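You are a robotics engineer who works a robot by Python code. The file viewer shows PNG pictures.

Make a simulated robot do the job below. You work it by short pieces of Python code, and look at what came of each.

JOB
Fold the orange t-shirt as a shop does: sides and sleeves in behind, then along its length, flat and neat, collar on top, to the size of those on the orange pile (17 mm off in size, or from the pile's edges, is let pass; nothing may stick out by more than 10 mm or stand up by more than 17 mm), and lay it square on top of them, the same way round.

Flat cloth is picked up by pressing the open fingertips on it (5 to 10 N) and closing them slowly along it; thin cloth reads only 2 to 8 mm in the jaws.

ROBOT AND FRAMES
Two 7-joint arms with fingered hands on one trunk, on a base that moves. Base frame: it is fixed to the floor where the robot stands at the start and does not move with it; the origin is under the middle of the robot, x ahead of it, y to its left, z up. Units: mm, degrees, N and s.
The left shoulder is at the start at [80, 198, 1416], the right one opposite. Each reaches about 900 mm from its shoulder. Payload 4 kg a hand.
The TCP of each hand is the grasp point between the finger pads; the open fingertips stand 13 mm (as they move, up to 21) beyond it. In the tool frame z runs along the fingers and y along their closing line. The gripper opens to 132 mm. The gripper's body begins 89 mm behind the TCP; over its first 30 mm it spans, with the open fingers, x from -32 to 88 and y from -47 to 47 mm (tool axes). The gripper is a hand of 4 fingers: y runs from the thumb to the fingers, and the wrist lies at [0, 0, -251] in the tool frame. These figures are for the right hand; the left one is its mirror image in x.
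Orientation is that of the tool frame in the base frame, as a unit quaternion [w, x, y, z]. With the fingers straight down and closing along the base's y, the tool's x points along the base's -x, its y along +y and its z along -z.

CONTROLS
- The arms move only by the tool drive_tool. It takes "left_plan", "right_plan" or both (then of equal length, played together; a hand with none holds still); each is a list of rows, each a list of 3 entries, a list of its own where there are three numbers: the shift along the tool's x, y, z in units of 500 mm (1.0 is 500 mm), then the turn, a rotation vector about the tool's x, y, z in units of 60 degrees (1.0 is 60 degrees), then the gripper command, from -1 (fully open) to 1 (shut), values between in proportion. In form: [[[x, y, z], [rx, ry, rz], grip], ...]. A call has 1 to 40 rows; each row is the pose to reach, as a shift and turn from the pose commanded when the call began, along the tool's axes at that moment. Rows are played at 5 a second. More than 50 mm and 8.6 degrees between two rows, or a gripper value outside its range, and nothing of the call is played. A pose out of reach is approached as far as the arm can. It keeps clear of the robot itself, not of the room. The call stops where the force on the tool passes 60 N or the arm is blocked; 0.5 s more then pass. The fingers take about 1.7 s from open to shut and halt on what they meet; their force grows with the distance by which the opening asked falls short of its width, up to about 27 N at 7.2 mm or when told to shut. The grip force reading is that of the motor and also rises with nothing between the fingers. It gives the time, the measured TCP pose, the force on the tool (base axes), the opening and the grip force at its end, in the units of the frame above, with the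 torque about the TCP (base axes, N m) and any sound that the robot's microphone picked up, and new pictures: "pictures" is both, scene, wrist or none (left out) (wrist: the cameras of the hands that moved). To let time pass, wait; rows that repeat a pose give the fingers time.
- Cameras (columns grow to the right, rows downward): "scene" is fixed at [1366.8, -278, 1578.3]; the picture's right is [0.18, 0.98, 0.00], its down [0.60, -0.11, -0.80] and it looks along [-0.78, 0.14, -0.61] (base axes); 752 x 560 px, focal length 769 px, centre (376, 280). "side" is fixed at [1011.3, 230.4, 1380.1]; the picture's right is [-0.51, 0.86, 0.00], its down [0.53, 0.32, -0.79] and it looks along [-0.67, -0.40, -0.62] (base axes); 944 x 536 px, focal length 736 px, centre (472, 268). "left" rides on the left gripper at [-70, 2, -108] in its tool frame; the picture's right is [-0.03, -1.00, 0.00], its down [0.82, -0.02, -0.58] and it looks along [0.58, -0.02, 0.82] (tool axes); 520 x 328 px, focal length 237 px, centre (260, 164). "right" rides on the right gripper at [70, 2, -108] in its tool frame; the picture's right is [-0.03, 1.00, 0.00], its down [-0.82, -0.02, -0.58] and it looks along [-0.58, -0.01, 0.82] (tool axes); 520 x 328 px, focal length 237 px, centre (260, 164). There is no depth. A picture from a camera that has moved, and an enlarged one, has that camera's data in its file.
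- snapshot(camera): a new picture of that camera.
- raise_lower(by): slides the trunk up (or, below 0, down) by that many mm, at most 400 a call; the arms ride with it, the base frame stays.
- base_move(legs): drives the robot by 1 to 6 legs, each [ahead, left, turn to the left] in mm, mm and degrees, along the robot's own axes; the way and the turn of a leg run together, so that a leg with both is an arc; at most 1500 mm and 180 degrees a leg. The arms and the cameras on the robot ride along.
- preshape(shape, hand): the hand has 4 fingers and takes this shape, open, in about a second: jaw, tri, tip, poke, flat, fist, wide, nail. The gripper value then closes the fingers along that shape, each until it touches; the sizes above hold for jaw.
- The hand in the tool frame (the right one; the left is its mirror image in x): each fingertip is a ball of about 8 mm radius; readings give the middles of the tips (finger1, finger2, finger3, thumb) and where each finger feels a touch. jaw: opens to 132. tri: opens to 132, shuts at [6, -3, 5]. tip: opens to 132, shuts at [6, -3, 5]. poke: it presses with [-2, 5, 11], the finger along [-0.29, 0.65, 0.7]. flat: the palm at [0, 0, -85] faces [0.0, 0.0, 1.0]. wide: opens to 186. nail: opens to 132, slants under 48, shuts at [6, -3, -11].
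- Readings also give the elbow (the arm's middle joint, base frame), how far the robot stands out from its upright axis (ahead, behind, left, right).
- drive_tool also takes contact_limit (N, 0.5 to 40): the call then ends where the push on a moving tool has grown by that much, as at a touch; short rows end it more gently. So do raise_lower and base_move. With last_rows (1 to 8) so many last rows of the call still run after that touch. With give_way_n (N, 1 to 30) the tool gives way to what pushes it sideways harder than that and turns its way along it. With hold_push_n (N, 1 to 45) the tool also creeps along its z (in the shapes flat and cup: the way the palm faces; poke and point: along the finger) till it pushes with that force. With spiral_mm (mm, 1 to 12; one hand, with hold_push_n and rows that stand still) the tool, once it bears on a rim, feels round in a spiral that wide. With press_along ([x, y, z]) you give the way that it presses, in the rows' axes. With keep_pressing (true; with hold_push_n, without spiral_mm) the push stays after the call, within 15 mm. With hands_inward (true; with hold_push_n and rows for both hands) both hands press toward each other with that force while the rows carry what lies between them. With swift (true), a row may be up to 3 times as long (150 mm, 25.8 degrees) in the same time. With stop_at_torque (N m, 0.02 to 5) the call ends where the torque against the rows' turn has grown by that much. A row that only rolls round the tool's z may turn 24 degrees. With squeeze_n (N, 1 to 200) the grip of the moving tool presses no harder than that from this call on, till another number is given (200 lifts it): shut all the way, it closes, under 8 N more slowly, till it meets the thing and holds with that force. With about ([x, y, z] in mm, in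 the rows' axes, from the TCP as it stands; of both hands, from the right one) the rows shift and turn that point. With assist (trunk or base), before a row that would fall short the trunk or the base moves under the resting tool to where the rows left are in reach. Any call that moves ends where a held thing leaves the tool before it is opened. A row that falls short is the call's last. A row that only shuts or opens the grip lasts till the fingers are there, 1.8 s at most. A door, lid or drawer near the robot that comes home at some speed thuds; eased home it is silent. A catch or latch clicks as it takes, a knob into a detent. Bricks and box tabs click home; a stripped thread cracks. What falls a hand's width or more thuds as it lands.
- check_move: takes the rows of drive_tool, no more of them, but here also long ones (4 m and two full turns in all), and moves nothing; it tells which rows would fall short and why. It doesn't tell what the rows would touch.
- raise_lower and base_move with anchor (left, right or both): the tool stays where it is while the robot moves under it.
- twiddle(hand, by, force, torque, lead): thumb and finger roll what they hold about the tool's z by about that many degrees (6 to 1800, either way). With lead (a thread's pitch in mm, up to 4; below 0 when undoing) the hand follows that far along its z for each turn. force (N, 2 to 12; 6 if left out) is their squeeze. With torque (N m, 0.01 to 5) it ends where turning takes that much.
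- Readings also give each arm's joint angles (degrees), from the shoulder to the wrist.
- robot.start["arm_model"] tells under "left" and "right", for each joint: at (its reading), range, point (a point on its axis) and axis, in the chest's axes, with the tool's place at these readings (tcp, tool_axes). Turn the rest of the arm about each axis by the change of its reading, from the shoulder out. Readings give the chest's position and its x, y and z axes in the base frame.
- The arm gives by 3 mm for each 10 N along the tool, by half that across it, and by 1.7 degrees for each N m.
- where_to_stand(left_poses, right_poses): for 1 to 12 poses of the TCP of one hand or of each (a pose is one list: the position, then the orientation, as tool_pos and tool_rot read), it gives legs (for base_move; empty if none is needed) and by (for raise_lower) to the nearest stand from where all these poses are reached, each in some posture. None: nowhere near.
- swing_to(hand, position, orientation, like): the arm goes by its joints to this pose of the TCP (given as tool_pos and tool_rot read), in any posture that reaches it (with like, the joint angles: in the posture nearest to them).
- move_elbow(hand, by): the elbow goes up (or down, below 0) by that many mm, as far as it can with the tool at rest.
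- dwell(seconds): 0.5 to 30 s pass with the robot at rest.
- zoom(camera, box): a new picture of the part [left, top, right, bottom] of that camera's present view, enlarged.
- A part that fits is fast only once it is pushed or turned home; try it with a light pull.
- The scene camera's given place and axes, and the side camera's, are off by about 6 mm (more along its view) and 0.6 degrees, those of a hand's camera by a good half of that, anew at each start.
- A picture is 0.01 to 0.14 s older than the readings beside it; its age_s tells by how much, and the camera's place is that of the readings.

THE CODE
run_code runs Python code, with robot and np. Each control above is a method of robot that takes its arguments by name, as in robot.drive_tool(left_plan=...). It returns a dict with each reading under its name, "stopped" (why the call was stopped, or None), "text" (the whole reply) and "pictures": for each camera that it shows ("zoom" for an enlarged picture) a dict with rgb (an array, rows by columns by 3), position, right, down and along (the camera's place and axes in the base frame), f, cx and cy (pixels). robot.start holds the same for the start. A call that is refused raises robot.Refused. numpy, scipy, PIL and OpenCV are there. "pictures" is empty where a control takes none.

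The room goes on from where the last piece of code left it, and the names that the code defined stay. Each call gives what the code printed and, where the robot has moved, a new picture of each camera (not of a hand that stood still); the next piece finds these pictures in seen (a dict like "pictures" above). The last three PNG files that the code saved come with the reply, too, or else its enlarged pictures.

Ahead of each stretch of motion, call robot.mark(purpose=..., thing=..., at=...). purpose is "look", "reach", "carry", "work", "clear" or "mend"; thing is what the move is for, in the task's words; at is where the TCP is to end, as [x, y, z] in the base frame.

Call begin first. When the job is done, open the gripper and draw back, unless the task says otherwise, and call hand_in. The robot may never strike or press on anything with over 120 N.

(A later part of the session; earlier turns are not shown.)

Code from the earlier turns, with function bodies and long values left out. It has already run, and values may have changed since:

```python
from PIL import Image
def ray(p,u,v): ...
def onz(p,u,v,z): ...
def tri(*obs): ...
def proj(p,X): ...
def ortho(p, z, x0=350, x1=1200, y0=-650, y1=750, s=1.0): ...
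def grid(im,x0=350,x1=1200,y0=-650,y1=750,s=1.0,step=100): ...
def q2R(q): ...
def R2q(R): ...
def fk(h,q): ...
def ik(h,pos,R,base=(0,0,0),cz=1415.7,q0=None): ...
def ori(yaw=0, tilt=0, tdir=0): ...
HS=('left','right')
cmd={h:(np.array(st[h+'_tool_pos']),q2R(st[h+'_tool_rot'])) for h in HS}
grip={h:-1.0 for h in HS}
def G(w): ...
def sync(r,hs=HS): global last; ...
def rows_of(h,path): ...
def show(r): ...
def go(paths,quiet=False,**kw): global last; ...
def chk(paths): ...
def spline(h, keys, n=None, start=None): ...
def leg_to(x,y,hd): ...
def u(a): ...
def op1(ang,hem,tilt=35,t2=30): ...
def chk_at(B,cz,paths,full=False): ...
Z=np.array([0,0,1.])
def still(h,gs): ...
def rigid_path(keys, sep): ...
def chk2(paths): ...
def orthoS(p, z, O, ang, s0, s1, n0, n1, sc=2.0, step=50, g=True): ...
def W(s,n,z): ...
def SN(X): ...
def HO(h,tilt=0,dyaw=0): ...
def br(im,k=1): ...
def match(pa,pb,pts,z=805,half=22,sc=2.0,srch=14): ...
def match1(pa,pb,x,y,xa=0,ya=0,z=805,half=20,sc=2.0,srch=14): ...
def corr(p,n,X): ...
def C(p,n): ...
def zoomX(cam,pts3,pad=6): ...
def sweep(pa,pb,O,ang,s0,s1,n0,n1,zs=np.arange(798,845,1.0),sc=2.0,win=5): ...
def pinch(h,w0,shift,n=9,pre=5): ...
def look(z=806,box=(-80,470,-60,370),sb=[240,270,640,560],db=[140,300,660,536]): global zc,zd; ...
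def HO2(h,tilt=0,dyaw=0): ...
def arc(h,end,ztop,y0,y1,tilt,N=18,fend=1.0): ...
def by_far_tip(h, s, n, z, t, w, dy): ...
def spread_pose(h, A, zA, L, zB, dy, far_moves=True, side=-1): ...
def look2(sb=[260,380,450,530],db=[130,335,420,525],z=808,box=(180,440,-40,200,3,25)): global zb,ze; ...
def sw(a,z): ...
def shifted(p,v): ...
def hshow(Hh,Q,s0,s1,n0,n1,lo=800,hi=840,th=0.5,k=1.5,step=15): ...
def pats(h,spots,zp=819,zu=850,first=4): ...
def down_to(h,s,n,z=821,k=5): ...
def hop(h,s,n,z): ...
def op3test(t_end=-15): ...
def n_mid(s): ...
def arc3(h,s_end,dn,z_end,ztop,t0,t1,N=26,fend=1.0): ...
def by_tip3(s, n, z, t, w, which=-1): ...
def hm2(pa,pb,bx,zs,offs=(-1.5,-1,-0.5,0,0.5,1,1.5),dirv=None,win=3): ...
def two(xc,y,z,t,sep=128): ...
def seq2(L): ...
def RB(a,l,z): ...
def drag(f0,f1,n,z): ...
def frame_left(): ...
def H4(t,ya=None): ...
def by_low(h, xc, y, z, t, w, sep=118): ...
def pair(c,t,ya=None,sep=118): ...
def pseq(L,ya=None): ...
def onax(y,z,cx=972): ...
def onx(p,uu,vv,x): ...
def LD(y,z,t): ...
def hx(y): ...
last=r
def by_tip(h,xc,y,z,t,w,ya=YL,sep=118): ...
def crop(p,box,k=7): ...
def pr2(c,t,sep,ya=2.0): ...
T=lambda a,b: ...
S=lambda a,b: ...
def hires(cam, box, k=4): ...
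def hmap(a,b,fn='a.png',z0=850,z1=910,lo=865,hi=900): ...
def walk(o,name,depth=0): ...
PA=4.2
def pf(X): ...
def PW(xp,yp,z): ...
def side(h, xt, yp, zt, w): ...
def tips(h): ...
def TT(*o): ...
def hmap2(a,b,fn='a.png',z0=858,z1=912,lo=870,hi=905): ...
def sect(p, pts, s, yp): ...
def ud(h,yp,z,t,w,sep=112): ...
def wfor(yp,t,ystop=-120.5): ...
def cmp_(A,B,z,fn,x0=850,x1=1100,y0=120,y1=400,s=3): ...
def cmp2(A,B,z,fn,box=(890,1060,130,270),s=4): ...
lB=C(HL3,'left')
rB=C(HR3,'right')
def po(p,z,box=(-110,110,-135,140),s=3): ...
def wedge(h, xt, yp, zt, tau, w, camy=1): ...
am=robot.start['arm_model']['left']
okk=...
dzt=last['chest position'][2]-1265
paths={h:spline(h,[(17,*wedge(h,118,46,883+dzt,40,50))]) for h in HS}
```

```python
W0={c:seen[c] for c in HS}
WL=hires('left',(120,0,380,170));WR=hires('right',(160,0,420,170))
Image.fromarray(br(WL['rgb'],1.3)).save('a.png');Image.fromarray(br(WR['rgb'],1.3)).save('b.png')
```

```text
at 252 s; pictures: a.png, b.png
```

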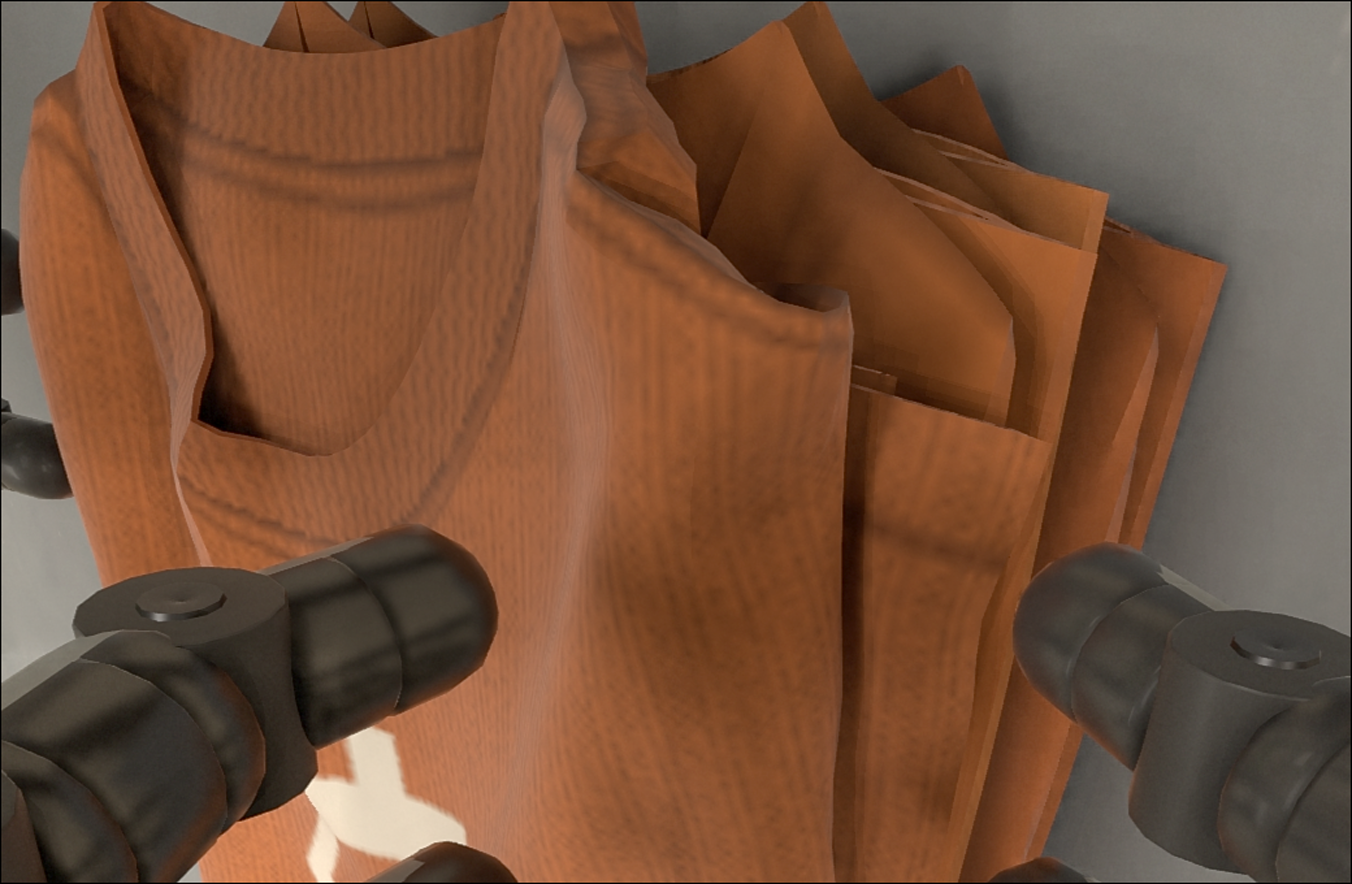

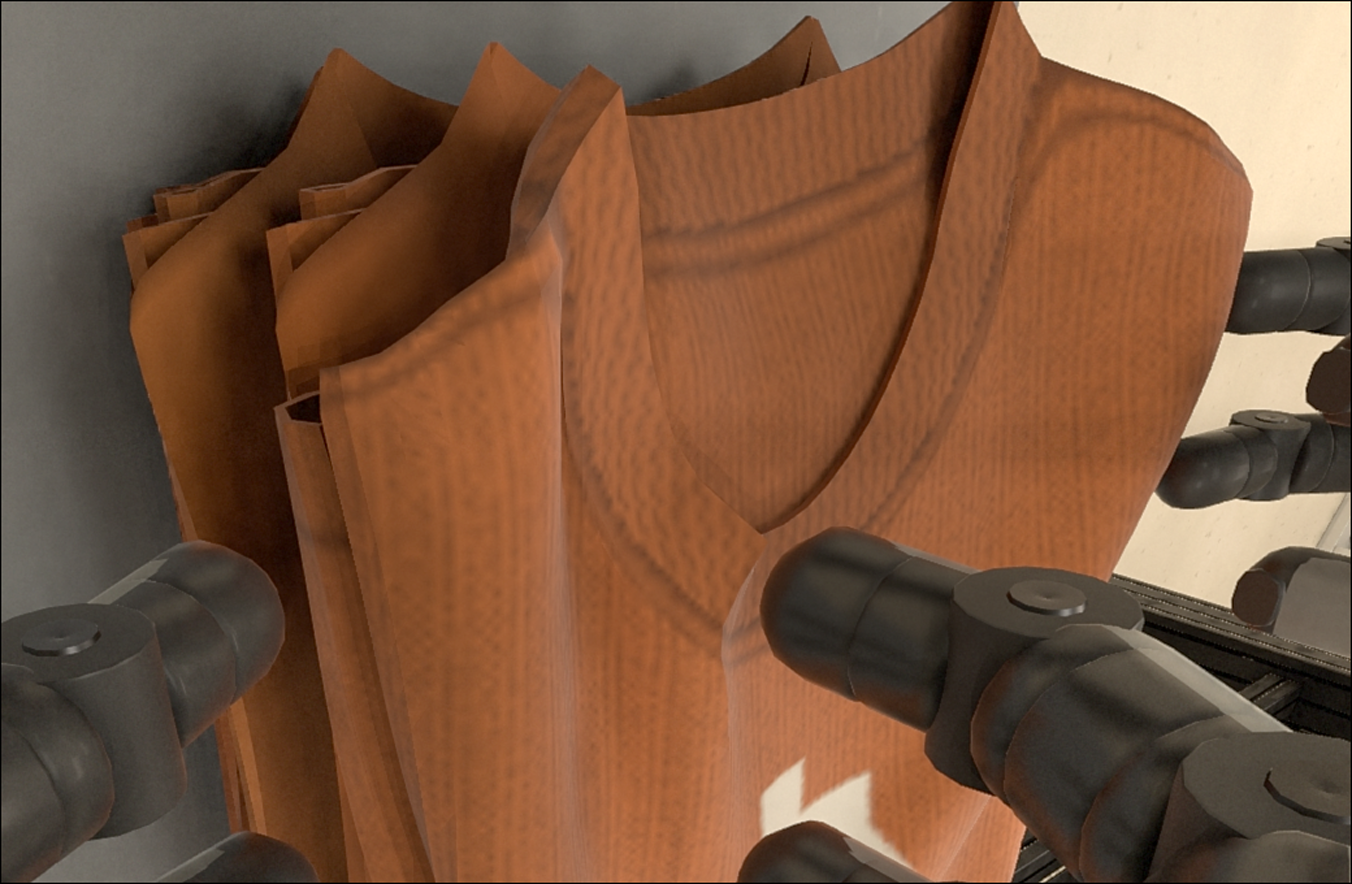

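```python
wl=C(WL,'left');wr=C(WR,'right');k=1.25;m=1.3
print('far sh corner',TT((wl,850,318,m),(lB,158,236,k)),TT((wl,850,318,m),(wr,1250,190,m)))
print('far hem corner',TT((wl,1050,442,m),(lB,258,109,k)))
print('far hem stitch outer',TT((wl,1003,568,m),(lB,335,122,k)))
print('flap end point',[TT((wl,880,392,m),(lB,a,b,k)) for a,b in ((246,200),(245,215),(245,228))])
print('pile3 hem corner',TT((wl,1096,254,m),(lB,204,113,k)))
print('pile3 sh',TT((wl,1013,320,m),(lB,240,149,k)))
print('near sh corner',TT((wr,322,369,m),(rB,1175,151,k)))
print('near hem corner',TT((wr,276,407,m),(rB,1127,129,k)))
print('near tip',TT((wl,104,5,m),(wr,622,88,m)),'near neck',TT((wr,548,228,m),(rB,1225,303,k)),TT((wl,38,97,m),(wr,548,228,m)))
print('pile3 far tip',TT((wl,785,20,m),(wr,810,17,m)))
print('pile3 near tip',TT((wl,290,0,m),(wr,493,42,m)))
print('far ridge pts',TT((wl,578,172,m),(wr,1100,75,m)))
print(pf(wl['position']),wl['position'][2],pf(wr['position']),wr['position'][2])
# outlines
outl={'far<-wr':(wr,[(1250,190),(1245,260),(1225,330),(1195,410),(1160,490),(1115,570)],m),'near<-wl':(wl,[(35,110),(22,190),(25,290),(50,400),(75,490),(100,570)],m),
 'far<-rB':(rB,[(330,772),(500,785),(650,797),(800,812),(950,832),(1040,840),(1075,815),(1108,783)],k),'near<-lB':(lB,[(280,830),(340,860),(430,871),(560,864),(700,853),(820,840),(910,833),(960,813),(1065,797)],k),
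 'faredge<-wl':(wl,[(852,330),(845,450),(840,600),(833,750),(832,880)],m),'faredge<-lB':(lB,[(160,232),(300,230),(450,222),(600,212),(750,215),(920,228)],k),
 'nearedge<-wr':(wr,[(322,372),(335,480),(360,600),(390,730),(430,880)],m),'nearedge<-rB':(rB,[(1172,150),(1000,168),(850,190),(650,213),(450,215)],k),
 'nearridge<-wr':(wr,[(563,260),(560,400),(560,550),(565,700),(578,880)],m)}
def isect(a,b,yp):
    A=sect(*outl[a],yp);B=sect(*outl[b],yp);t=(A[0,0]-B[0,0])/((A[0,0]-B[0,0])-(A[1,0]-B[1,0]));return np.round(A[0]+t*(A[1]-A[0]),1).tolist()
for yp in (20,40,60,80): print(yp,'far ridge',isect('far<-wr','far<-rB',yp),'near ridge',isect('near<-wl','near<-lB',yp),isect('near<-wl','nearridge<-wr',yp),'edges',isect('faredge<-wl','faredge<-lB',yp),isect('nearedge<-wr','nearedge<-rB',yp))
```

```text
far sh corner ([84.6, 89.0, 883.2], [2.1, 2.1]) ([91.4, 88.0, 889.9], [2.2, 2.2])
far hem corner ([99.0, 74.6, 861.2], [1.3, 1.3])
far hem stitch outer ([97.7, 60.2, 864.4], [1.1, 1.1])
flap end point [([82.7, 78.0, 869.2], [0.3, 0.3]), ([81.1, 78.2, 869.1], [1.0, 1.0]), ([79.7, 78.2, 869.0], [2.2, 2.2])]
pile3 hem corner ([91.3, 91.0, 841.8], [1.4, 1.4])
pile3 sh ([85.5, 83.5, 847.8], [0.9, 0.9])
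near sh corner ([-96.7, 86.1, 879.1], [0.1, 0.1])
near hem corner ([-97.0, 80.1, 868.7], [0.2, 0.2])
near tip ([-55.4, 110.0, 880.9], [0.6, 0.6]) near neck ([-71.4, 98.0, 887.8], [0.8, 0.8]) ([-71.6, 97.8, 886.9], [0.1, 0.1])
pile3 far tip ([36.6, 112.3, 831.6], [0.5, 0.5])
pile3 near tip ([-50.3, 112.3, 851.8], [0.6, 0.6])
far ridge pts ([47.8, 101.6, 881.7], [3.7, 3.7])
[162.8, 115.6] 991.8647430161873 [-167.9, 120.1] 998.2239993801477
20 far ridge [nan, nan] near ridge [nan, nan] [nan, nan] edges [nan, nan] [nan, nan]
40 far ridge [nan, nan] near ridge [-99.1, 886.7] [-76.2, 895.9] edges [nan, nan] [nan, nan]
60 far ridge [73.1, 899.7] near ridge [-101.9, 884.7] [-76.8, 895.2] edges [75.3, 864.1] [-89.0, 868.2]
80 far ridge [nan, nan] near ridge [-101.8, 880.5] [-75.0, 892.8] edges [nan, nan] [nan, nan]
at 252 s; pictures: none, as the robot has not moved
```

```python
h='left'
K=[(3,101,880),(5,93,875),(6,90.5,874.5),(14,69,874.5)]
paths={h:spline(h,[(n,*wedge(h,x,47,z,40,50)) for n,x,z in K])}
robot.mark(purpose='mend',thing='far side flap of the orange t-shirt',at=[float(v) for v in paths['left'][-1][0]])
if chk2(paths):
    r=go(paths);print(tips(h))
    WL1=hires('left',(170,0,430,200))
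    Image.fromarray(br(WL1['rgb'],1.2)).save('a.png')
```

```text
ok
t 254.9 stopped None base [936.5, 722.4, -88.7] chest z 1264.1
  left [1015.0, 302.8, 899.1] [0.25, 0.688, -0.641, -0.231] F [2.2, 1.5, 0.9] open 49.7 gf 0.1 q [5.0, -24.6, 54.9, 87.1, 164.9, 146.2, 47.7] el [1143.0, 602.0, 985.0]
  right [872.3, 292.9, 909.9] [0.235, 0.637, 0.69, 0.251] F [-0.6, 1.1, 0.6] open 50.4 gf 0.0 q [6.7, -25.7, 66.2, 74.0, 160.9, 151.9, 36.0] el [737.0, 574.0, 1009.0]
[[18.8, 64.9, 915.8], [19.3, 28.5, 915.8], [69.3, 27.8, 874.6], [69.3, 65.5, 873.5]]
at 255 s; pictures: scene, left, side, a.png
```

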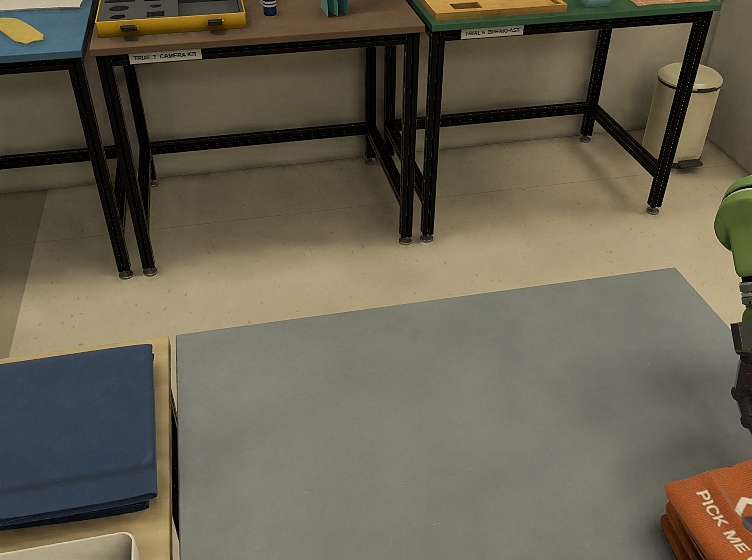

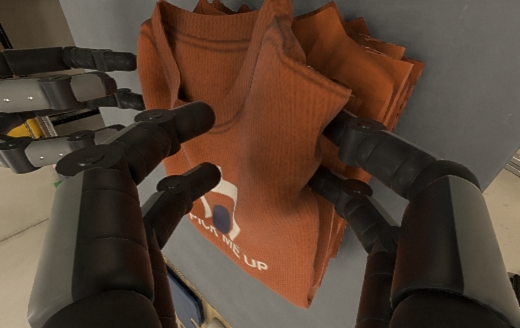

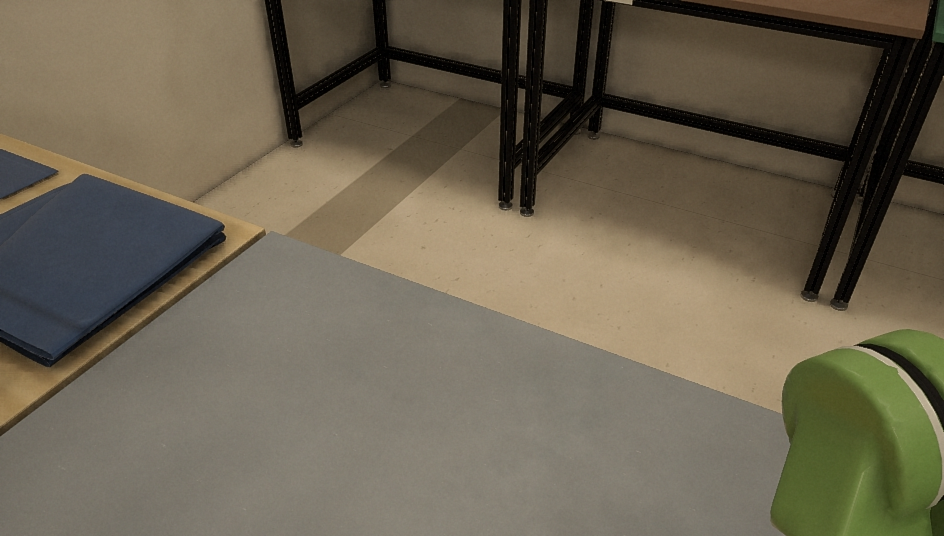

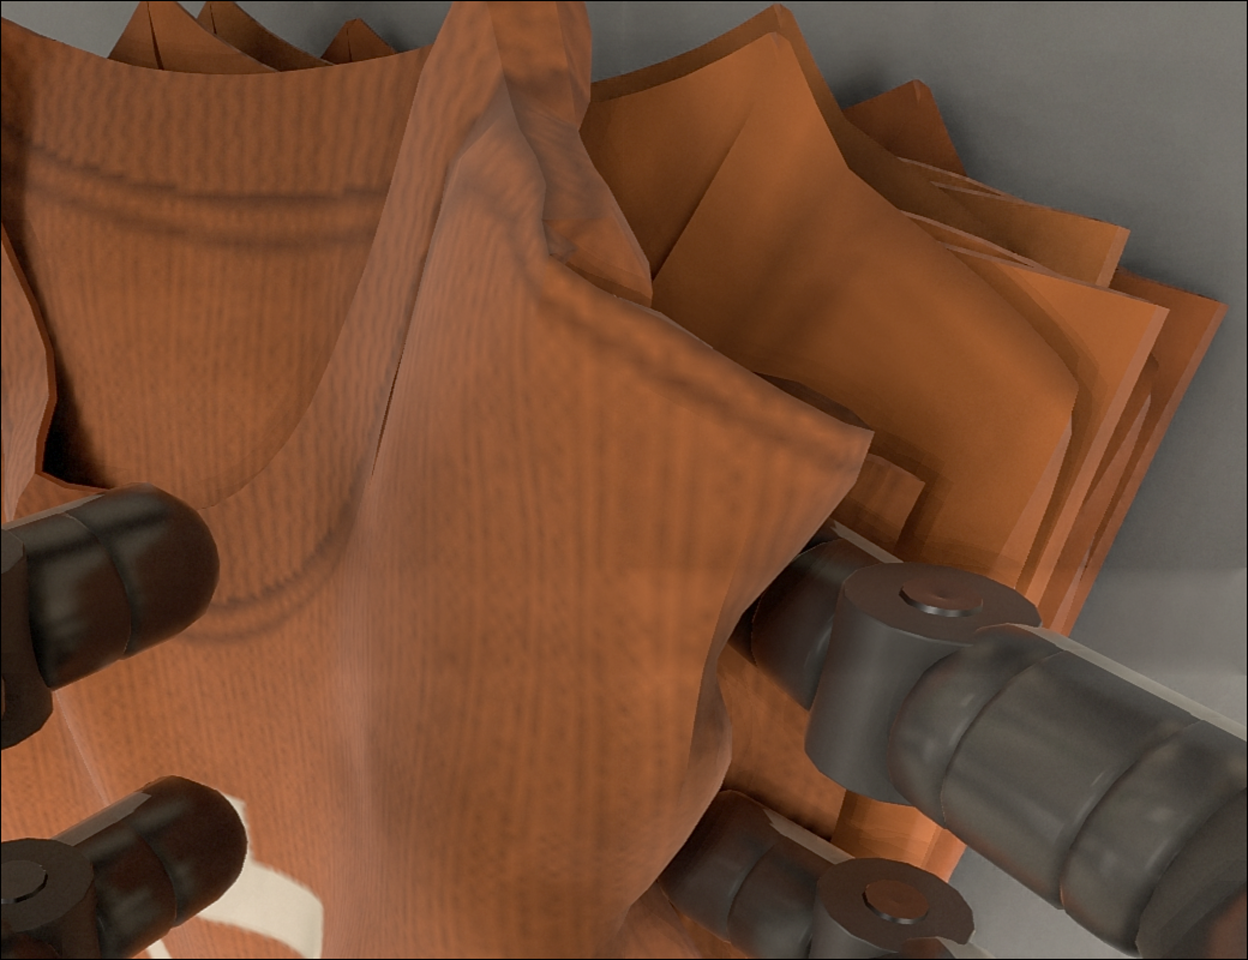

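```python
WR1=hires('right',(160,0,420,170));wl1=C(WL1,'left');wr1=C(WR1,'right')
Image.fromarray(br(WR1['rgb'],1.3)).save('b.png')
print('hem corner',[pf(onz(wl1,922/1.2,483/1.2,z))+[z] for z in (862,866,870)],'edge mid',[pf(onz(wl1,843/1.2,800/1.2,z))+[z] for z in (862,866,870)])
print('pile3 hem corner',TT((wl,1096,254,m),(wl1,1168,309,1.2)),'pile3 far tip',TT((wl1,775,35,1.2),(wr,810,17,m)))
print('sh corner',[pf(onz(wl1,873/1.2,432/1.2,z))+[z] for z in (880,885,890)])
```

```text
hem corner [[80.7, 75.2, 862], [81.8, 76.5, 866], [82.9, 77.9, 870]] edge mid [[81.8, 35.9, 862], [82.9, 38.5, 866], [84.0, 41.2, 870]]
pile3 hem corner ([93.9, 91.3, 844.2], [0.1, 0.1]) pile3 far tip ([40.3, 112.1, 828.6], [0.5, 0.5])
sh corner [[80.4, 84.5, 880], [82.1, 86.0, 885], [83.7, 87.5, 890]]
at 255 s; pictures: b.png
```

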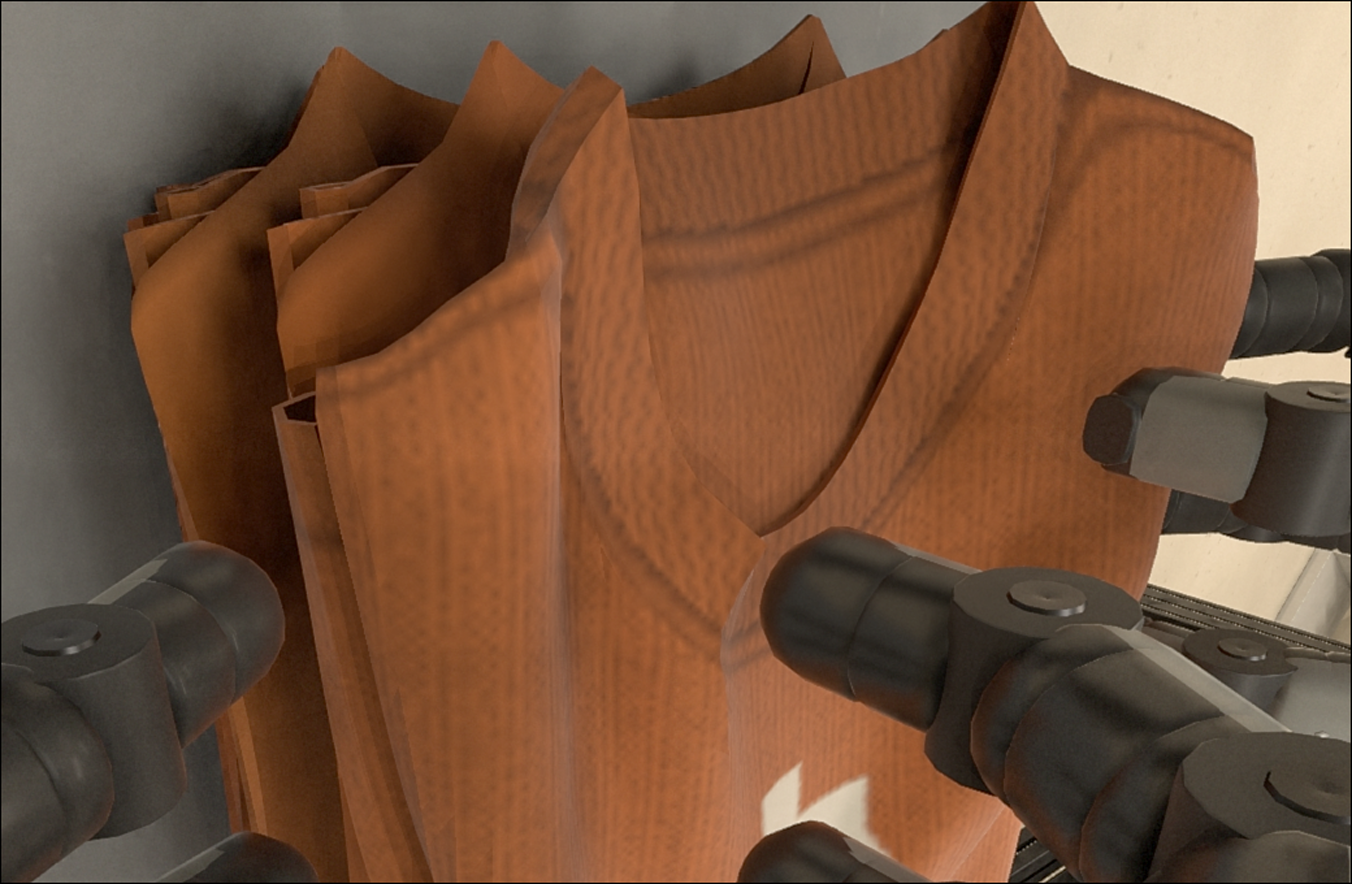

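```python
h='left'
robot.mark(purpose='mend',thing='far side fold of the orange t-shirt',at=[float(v) for v in wedge(h,70,47,871,39,50)[0]])
dn=cmd[h][1].inv().apply([0,0,-1])
p0=[wedge(h,70,47,874.5,39.5,50)]*6
r=go({h:p0},hold_push_n=12,press_along=[float(v) for v in dn]);print(tips(h),r['left_mean force'] if 'left_mean force' in r else '')
```

```text
t 256.6 stopped None base [936.5, 722.4, -88.7] chest z 1264.2
  left [1016.8, 303.1, 895.9] [0.244, 0.69, -0.642, -0.227] F [1.2, 1.4, 13.7] open 46.8 gf 0.1 q [4.8, -24.2, 54.5, 86.8, 163.5, 146.7, 47.3] el [1143.0, 601.0, 984.0]
  right [872.2, 293.6, 910.1] [0.235, 0.637, 0.69, 0.251] F [-1.1, 0.0, 1.6] open 50.4 gf 0.0 q [6.7, -25.6, 66.1, 73.9, 161.0, 151.8, 36.0] el [737.0, 574.0, 1009.0]
[[20.4, 65.0, 912.2], [20.9, 28.6, 912.1], [70.4, 28.6, 872.4], [71.0, 64.7, 872.2]] [2.5, 0.15, 10.21]
at 257 s; pictures: scene, left, side
```

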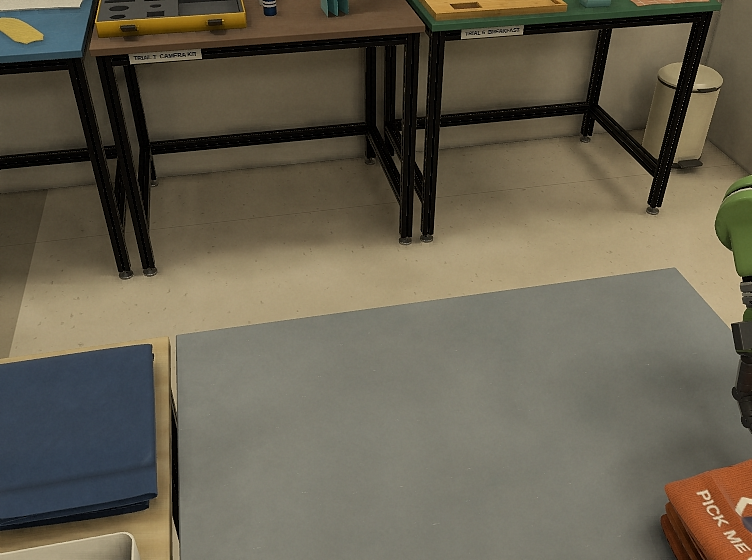

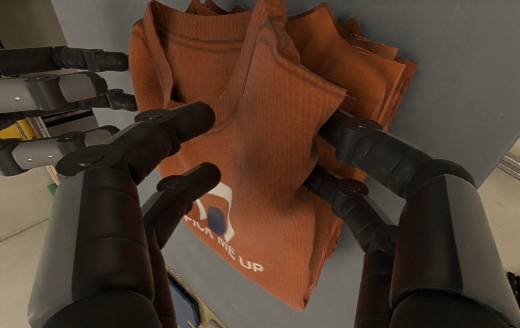

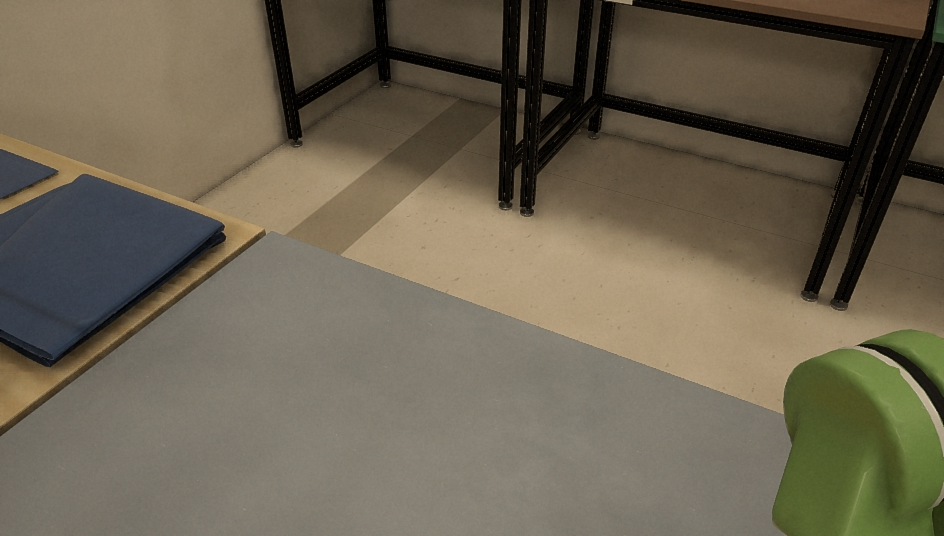

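```python
h='left'
P=[wedge(h,x,47,z,t,w) for x,z,t,w in ((70,879,39.5,50),(70,884,40,46),(70,886,41,36),(70,886,41,26),(70,886,41,17),(70,886,41,10))]
P+=[(P[-1][0],P[-1][1],G(2))]*2
robot.mark(purpose='mend',thing='upper half of the orange t-shirt',at=[float(v) for v in P[-1][0]])
r=go({h:P},squeeze_n=8);print(tips(h))
WL2=hires('left',(150,0,410,200));WR2=hires('right',(160,0,420,170))
Image.fromarray(br(WL2['rgb'],1.2)).save('a.png');Image.fromarray(br(WR2['rgb'],1.3)).save('b.png')
```

```text
t 259.0 stopped None base [936.5, 722.4, -88.7] chest z 1264.1
  left [1029.1, 304.8, 892.4] [0.258, 0.685, -0.637, -0.241] F [0.7, 1.2, -0.2] open 12.4 gf 8.2 q [8.4, -23.3, 51.6, 87.9, 164.9, 148.7, 43.5] el [1145.0, 604.0, 979.0]
  right [872.3, 292.9, 910.0] [0.235, 0.637, 0.69, 0.251] F [-0.6, 1.5, 2.3] open 50.4 gf 0.2 q [6.7, -25.7, 66.3, 74.0, 160.9, 151.9, 36.0] el [737.0, 574.0, 1009.0]
[[53.6, 64.6, 897.5], [51.4, 29.6, 896.8], [66.4, 29.1, 882.8], [66.6, 66.1, 883.7]]
at 259 s; pictures: scene, left, side, a.png, b.png
```

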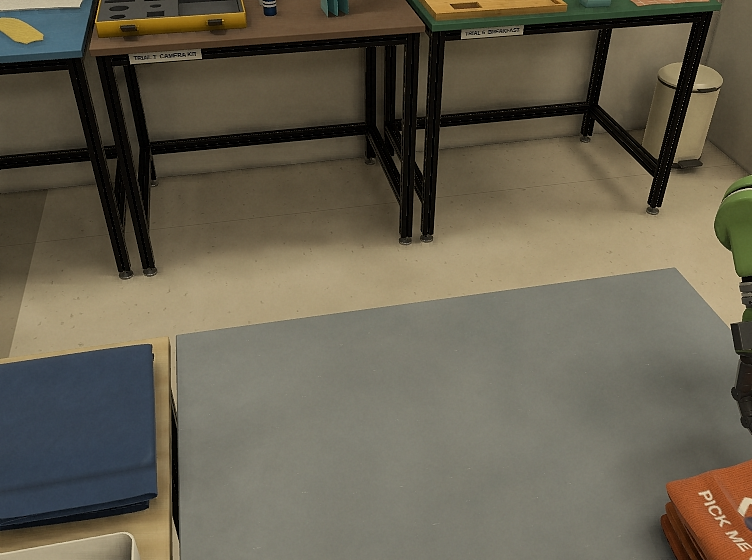

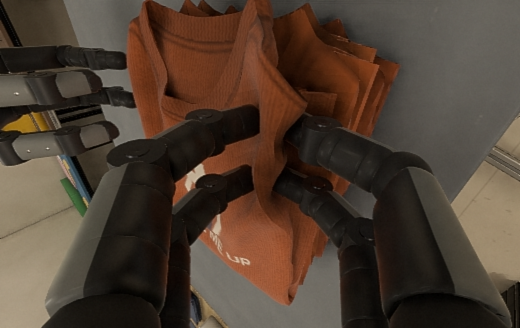

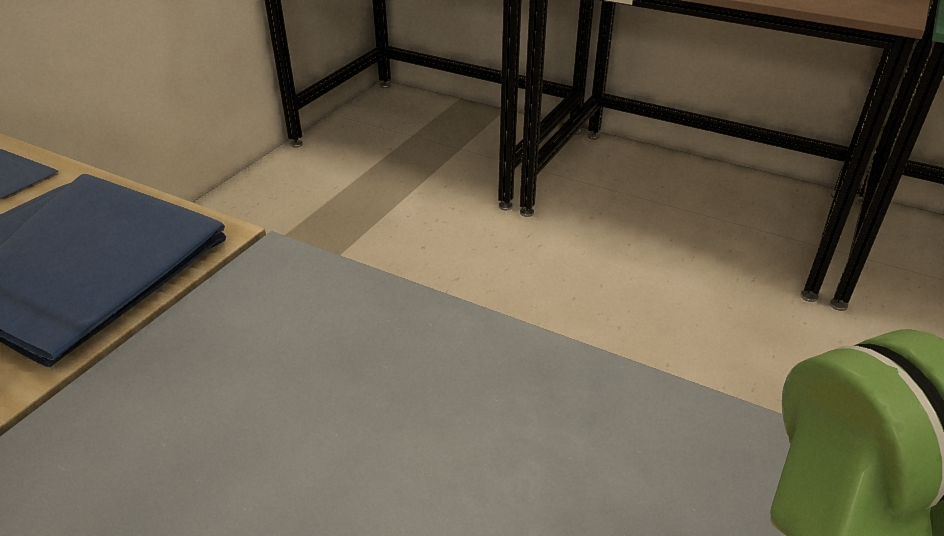

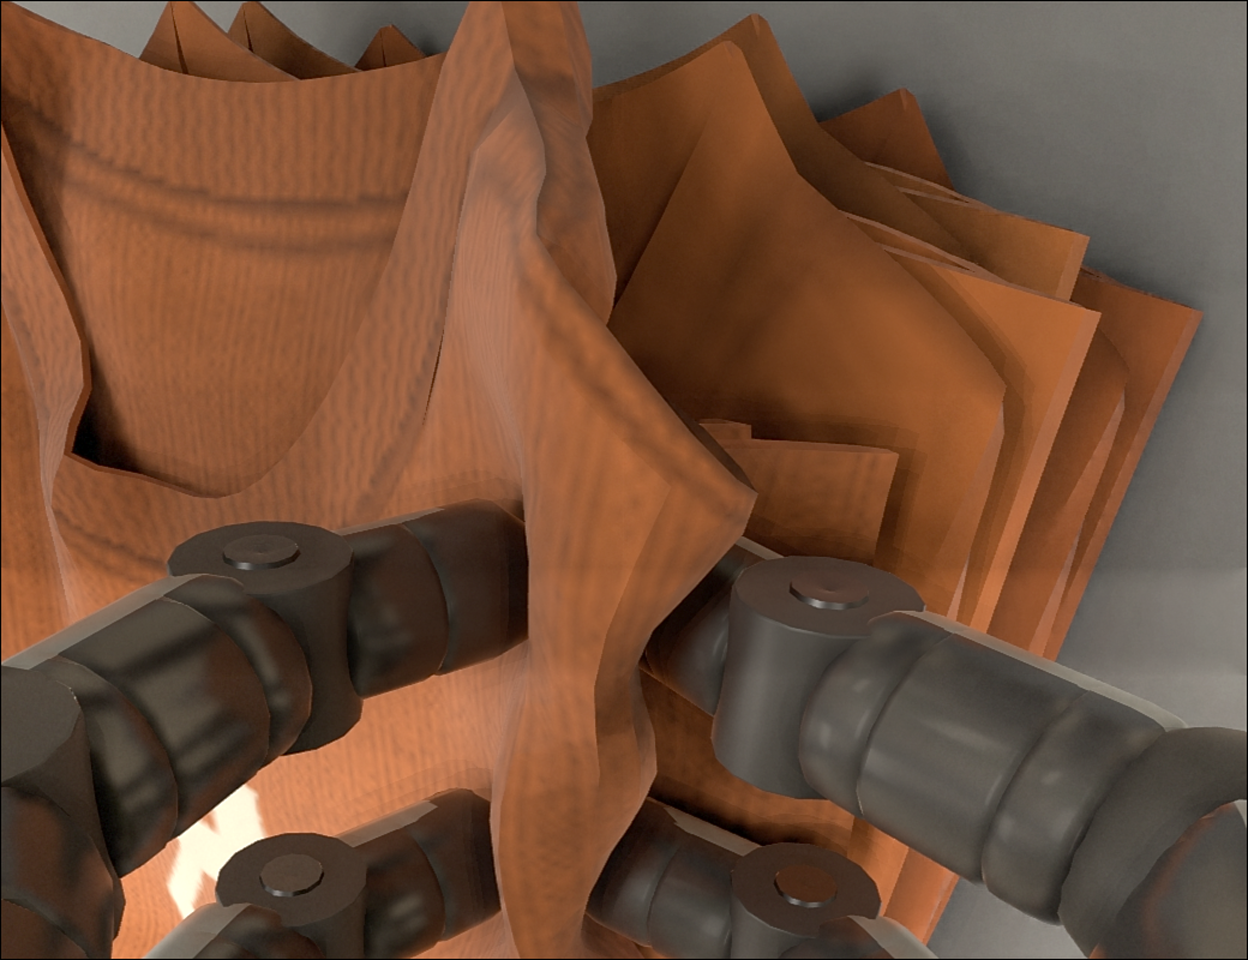

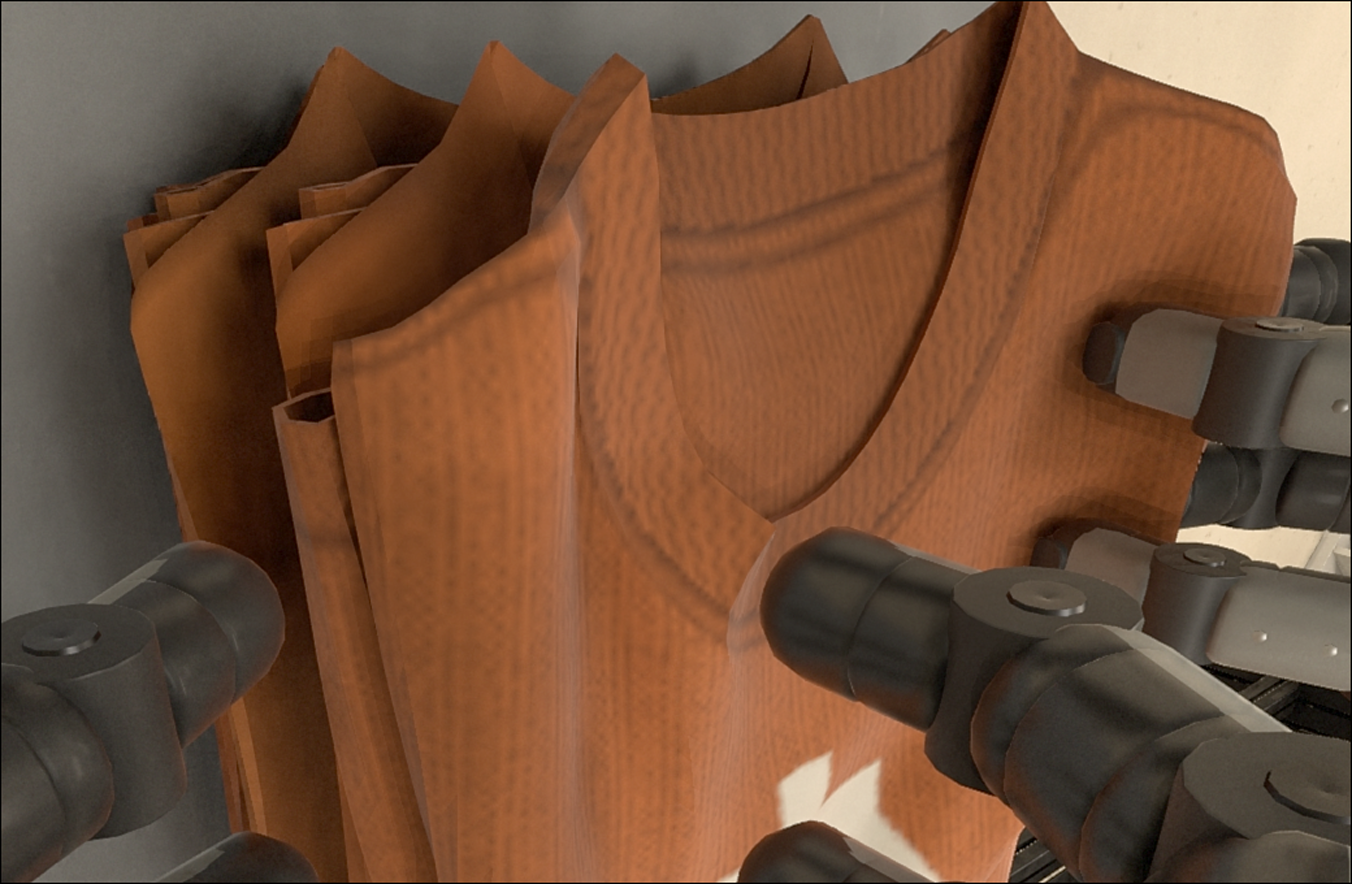

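```python
p,R=cmd['left']
paths={'left':[(p+u(PA)*d,R,grip['left']) for d in (1.5,3.5,5.5,7.5,9,9)],'right':spline('right',[(6,*wedge('right',111,52,879,40,50))])}
robot.mark(purpose='mend',thing='upper half of the orange t-shirt',at=[float(v) for v in paths['left'][-1][0]])
r=go(paths)
for h in HS: print(h,tips(h))
WL3=hires('left',(130,0,390,200));WR3=hires('right',(160,0,420,200))
Image.fromarray(br(WL3['rgb'],1.2)).save('a.png');Image.fromarray(br(WR3['rgb'],1.2)).save('b.png')
```

```text
t 261.3 stopped None base [936.5, 722.4, -88.7] chest z 1264.1
  left [1038.7, 305.4, 892.4] [0.258, 0.685, -0.637, -0.241] F [-0.6, 0.2, -0.8] open 7.4 gf 7.9 q [10.0, -23.6, 52.6, 86.9, 163.4, 150.7, 40.5] el [1147.0, 603.0, 981.0]
  right [878.3, 296.9, 904.1] [0.232, 0.641, 0.687, 0.251] F [-1.0, 0.7, -0.2] open 50.4 gf 0.0 q [5.6, -26.1, 64.8, 75.6, 162.0, 150.1, 38.5] el [739.0, 579.0, 1005.0]
left [[63.0, 65.5, 896.5], [60.3, 30.3, 895.4], [76.1, 29.0, 882.8], [75.9, 65.3, 883.1]]
right [[-59.9, 68.0, 921.9], [-60.3, 32.4, 922.4], [-111.0, 33.4, 878.4], [-111.5, 69.1, 878.4]]
at 261 s; pictures: scene, right, left, side, a.png, b.png
```

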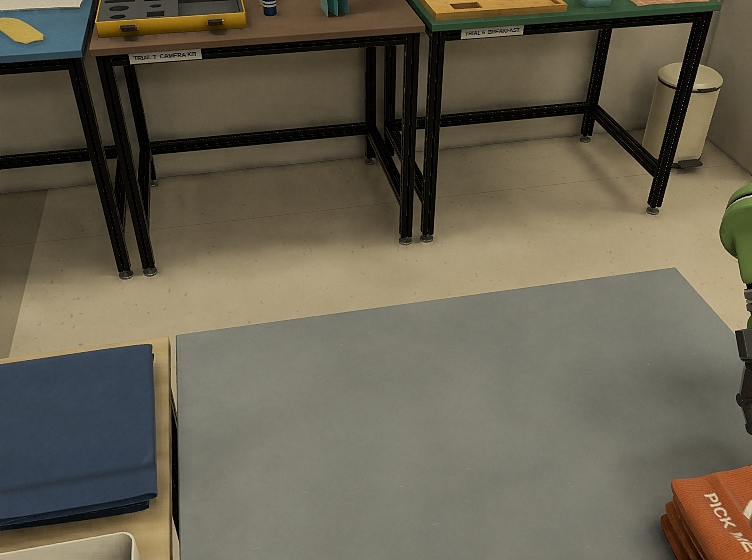

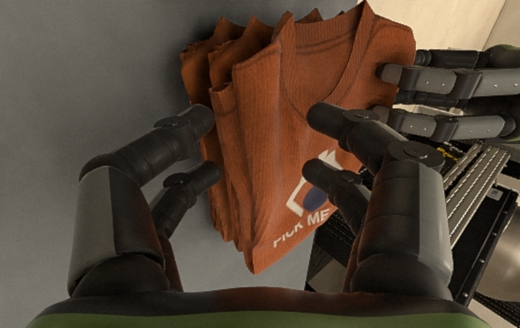

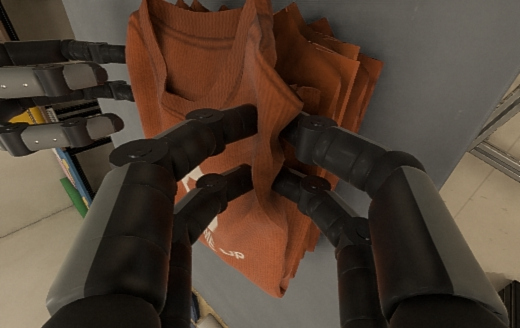

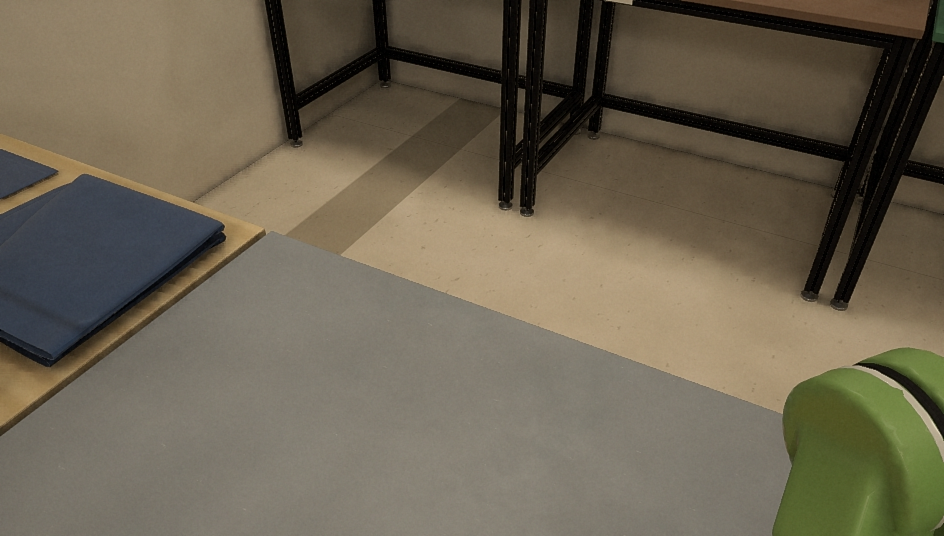

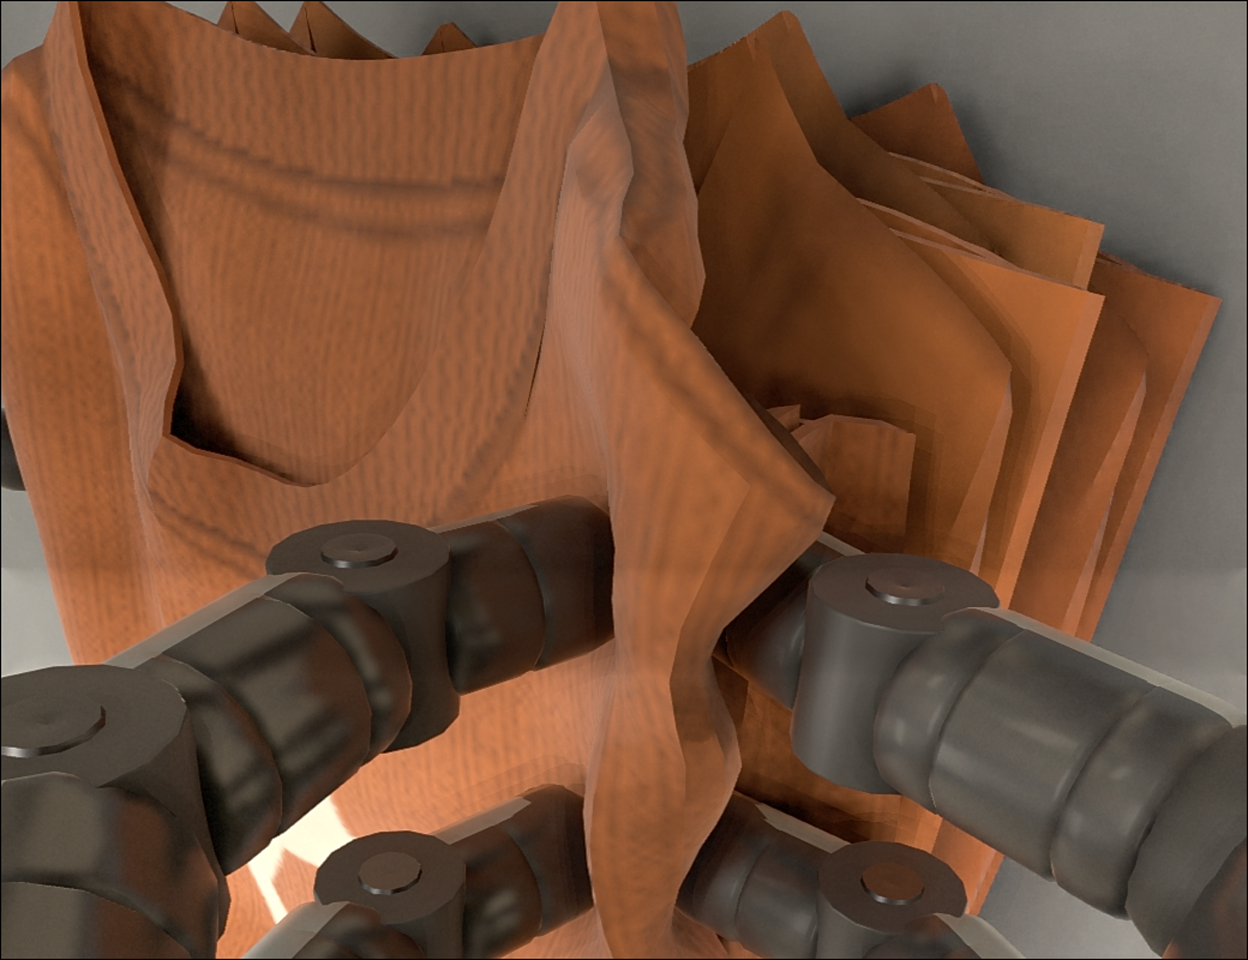

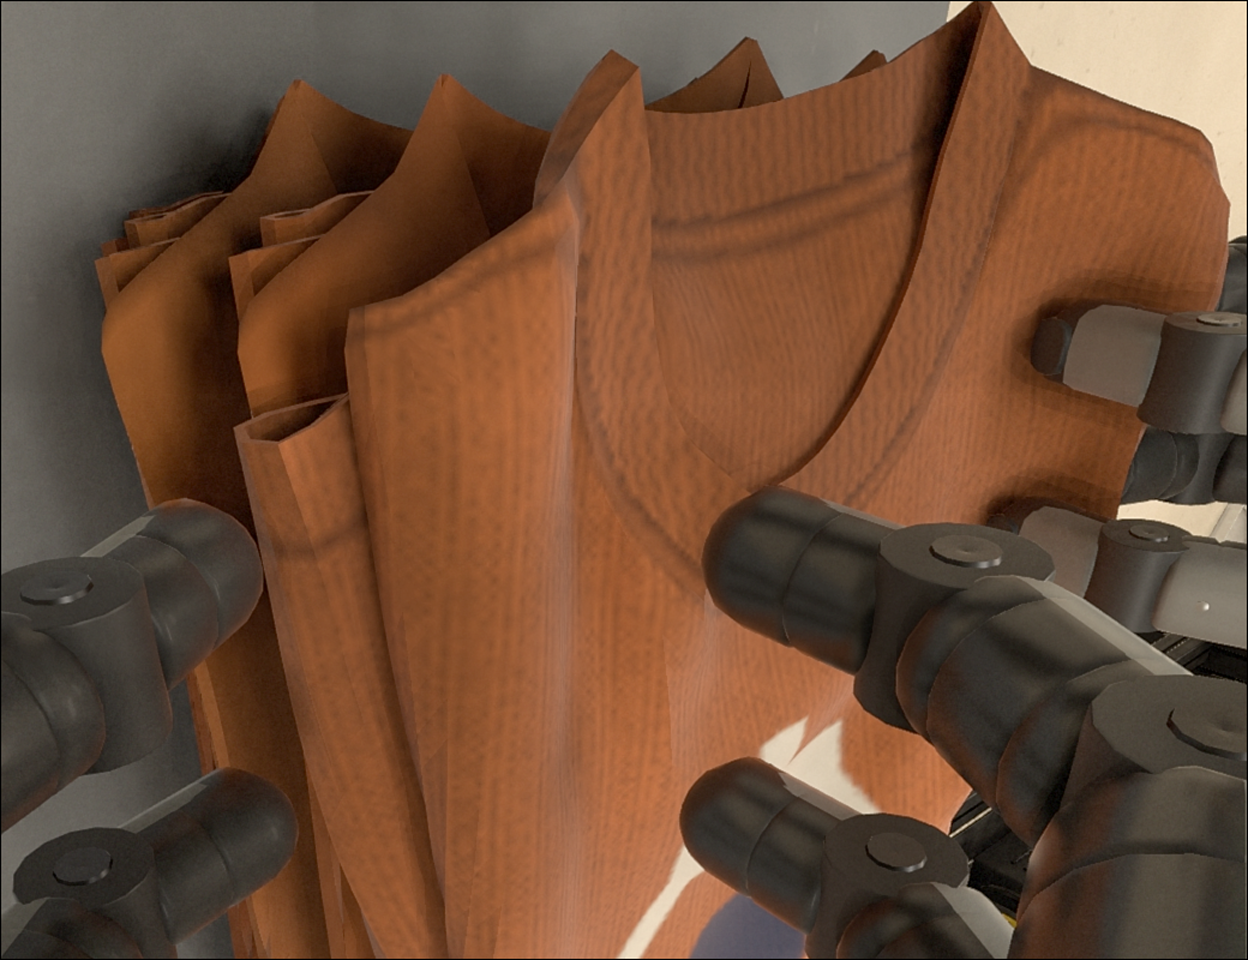

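```python
wl3=C(WL3,'left');wr3=C(WR3,'right');m=1.2
sL=robot.zoom(camera='left',box=[125,0,255,82])['pictures']['zoom']
print('near tip',TT((wl3,76,-8,m),(wr3,637,68,m)),'near neck',TT((wl3,5,66,m),(wr3,568,195,m)))
print('neck kink',TT((wl3,168,437,m),(wr3,745,478,m)))
print('near sh',[pf(onz(wr3,350/m,310/m,z))+[z] for z in (876,880,884)])
print('near hem',[pf(onz(wr3,a/m,b/m,z))+[z] for a,b,z in ((235,428,868),(280,443,874),(346,398,870))])
print('far hem',[pf(onz(wl3,914/m,434/m,z))+[z] for z in (862,866)])
print('far tip',[pf(onz(wr3,987/m,2/m,z))+[z] for z in (866,872,878)],'far neck',TT((wl3,600,62,m),(wr3,1030,68,m)))
zs=robot.zoom(camera='scene',box=[632,440,752,560])['pictures']['zoom'];Image.fromarray(br(zs['rgb'],1.5)).save('a.png');S4=zs
```

```text
near tip ([-42.7, 113.6, 880.0], [0.2, 0.2]) near neck ([-58.8, 103.3, 885.1], [0.9, 0.9])
neck kink ([-23.9, 59.4, 888.7], [1.0, 1.0])
near sh [[-84.3, 92.4, 876], [-86.9, 93.5, 880], [-89.5, 94.5, 884]]
near hem [[-97.0, 79.9, 868], [-94.5, 78.9, 874], [-82.1, 80.7, 870]]
far hem [[84.2, 78.3, 862], [86.2, 79.7, 866]]
far tip [[57.2, 117.4, 866], [46.9, 117.7, 872], [36.6, 118.0, 878]] far neck ([53.1, 109.3, 878.3], [1.0, 1.0])
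at 261 s; pictures: a.png
```

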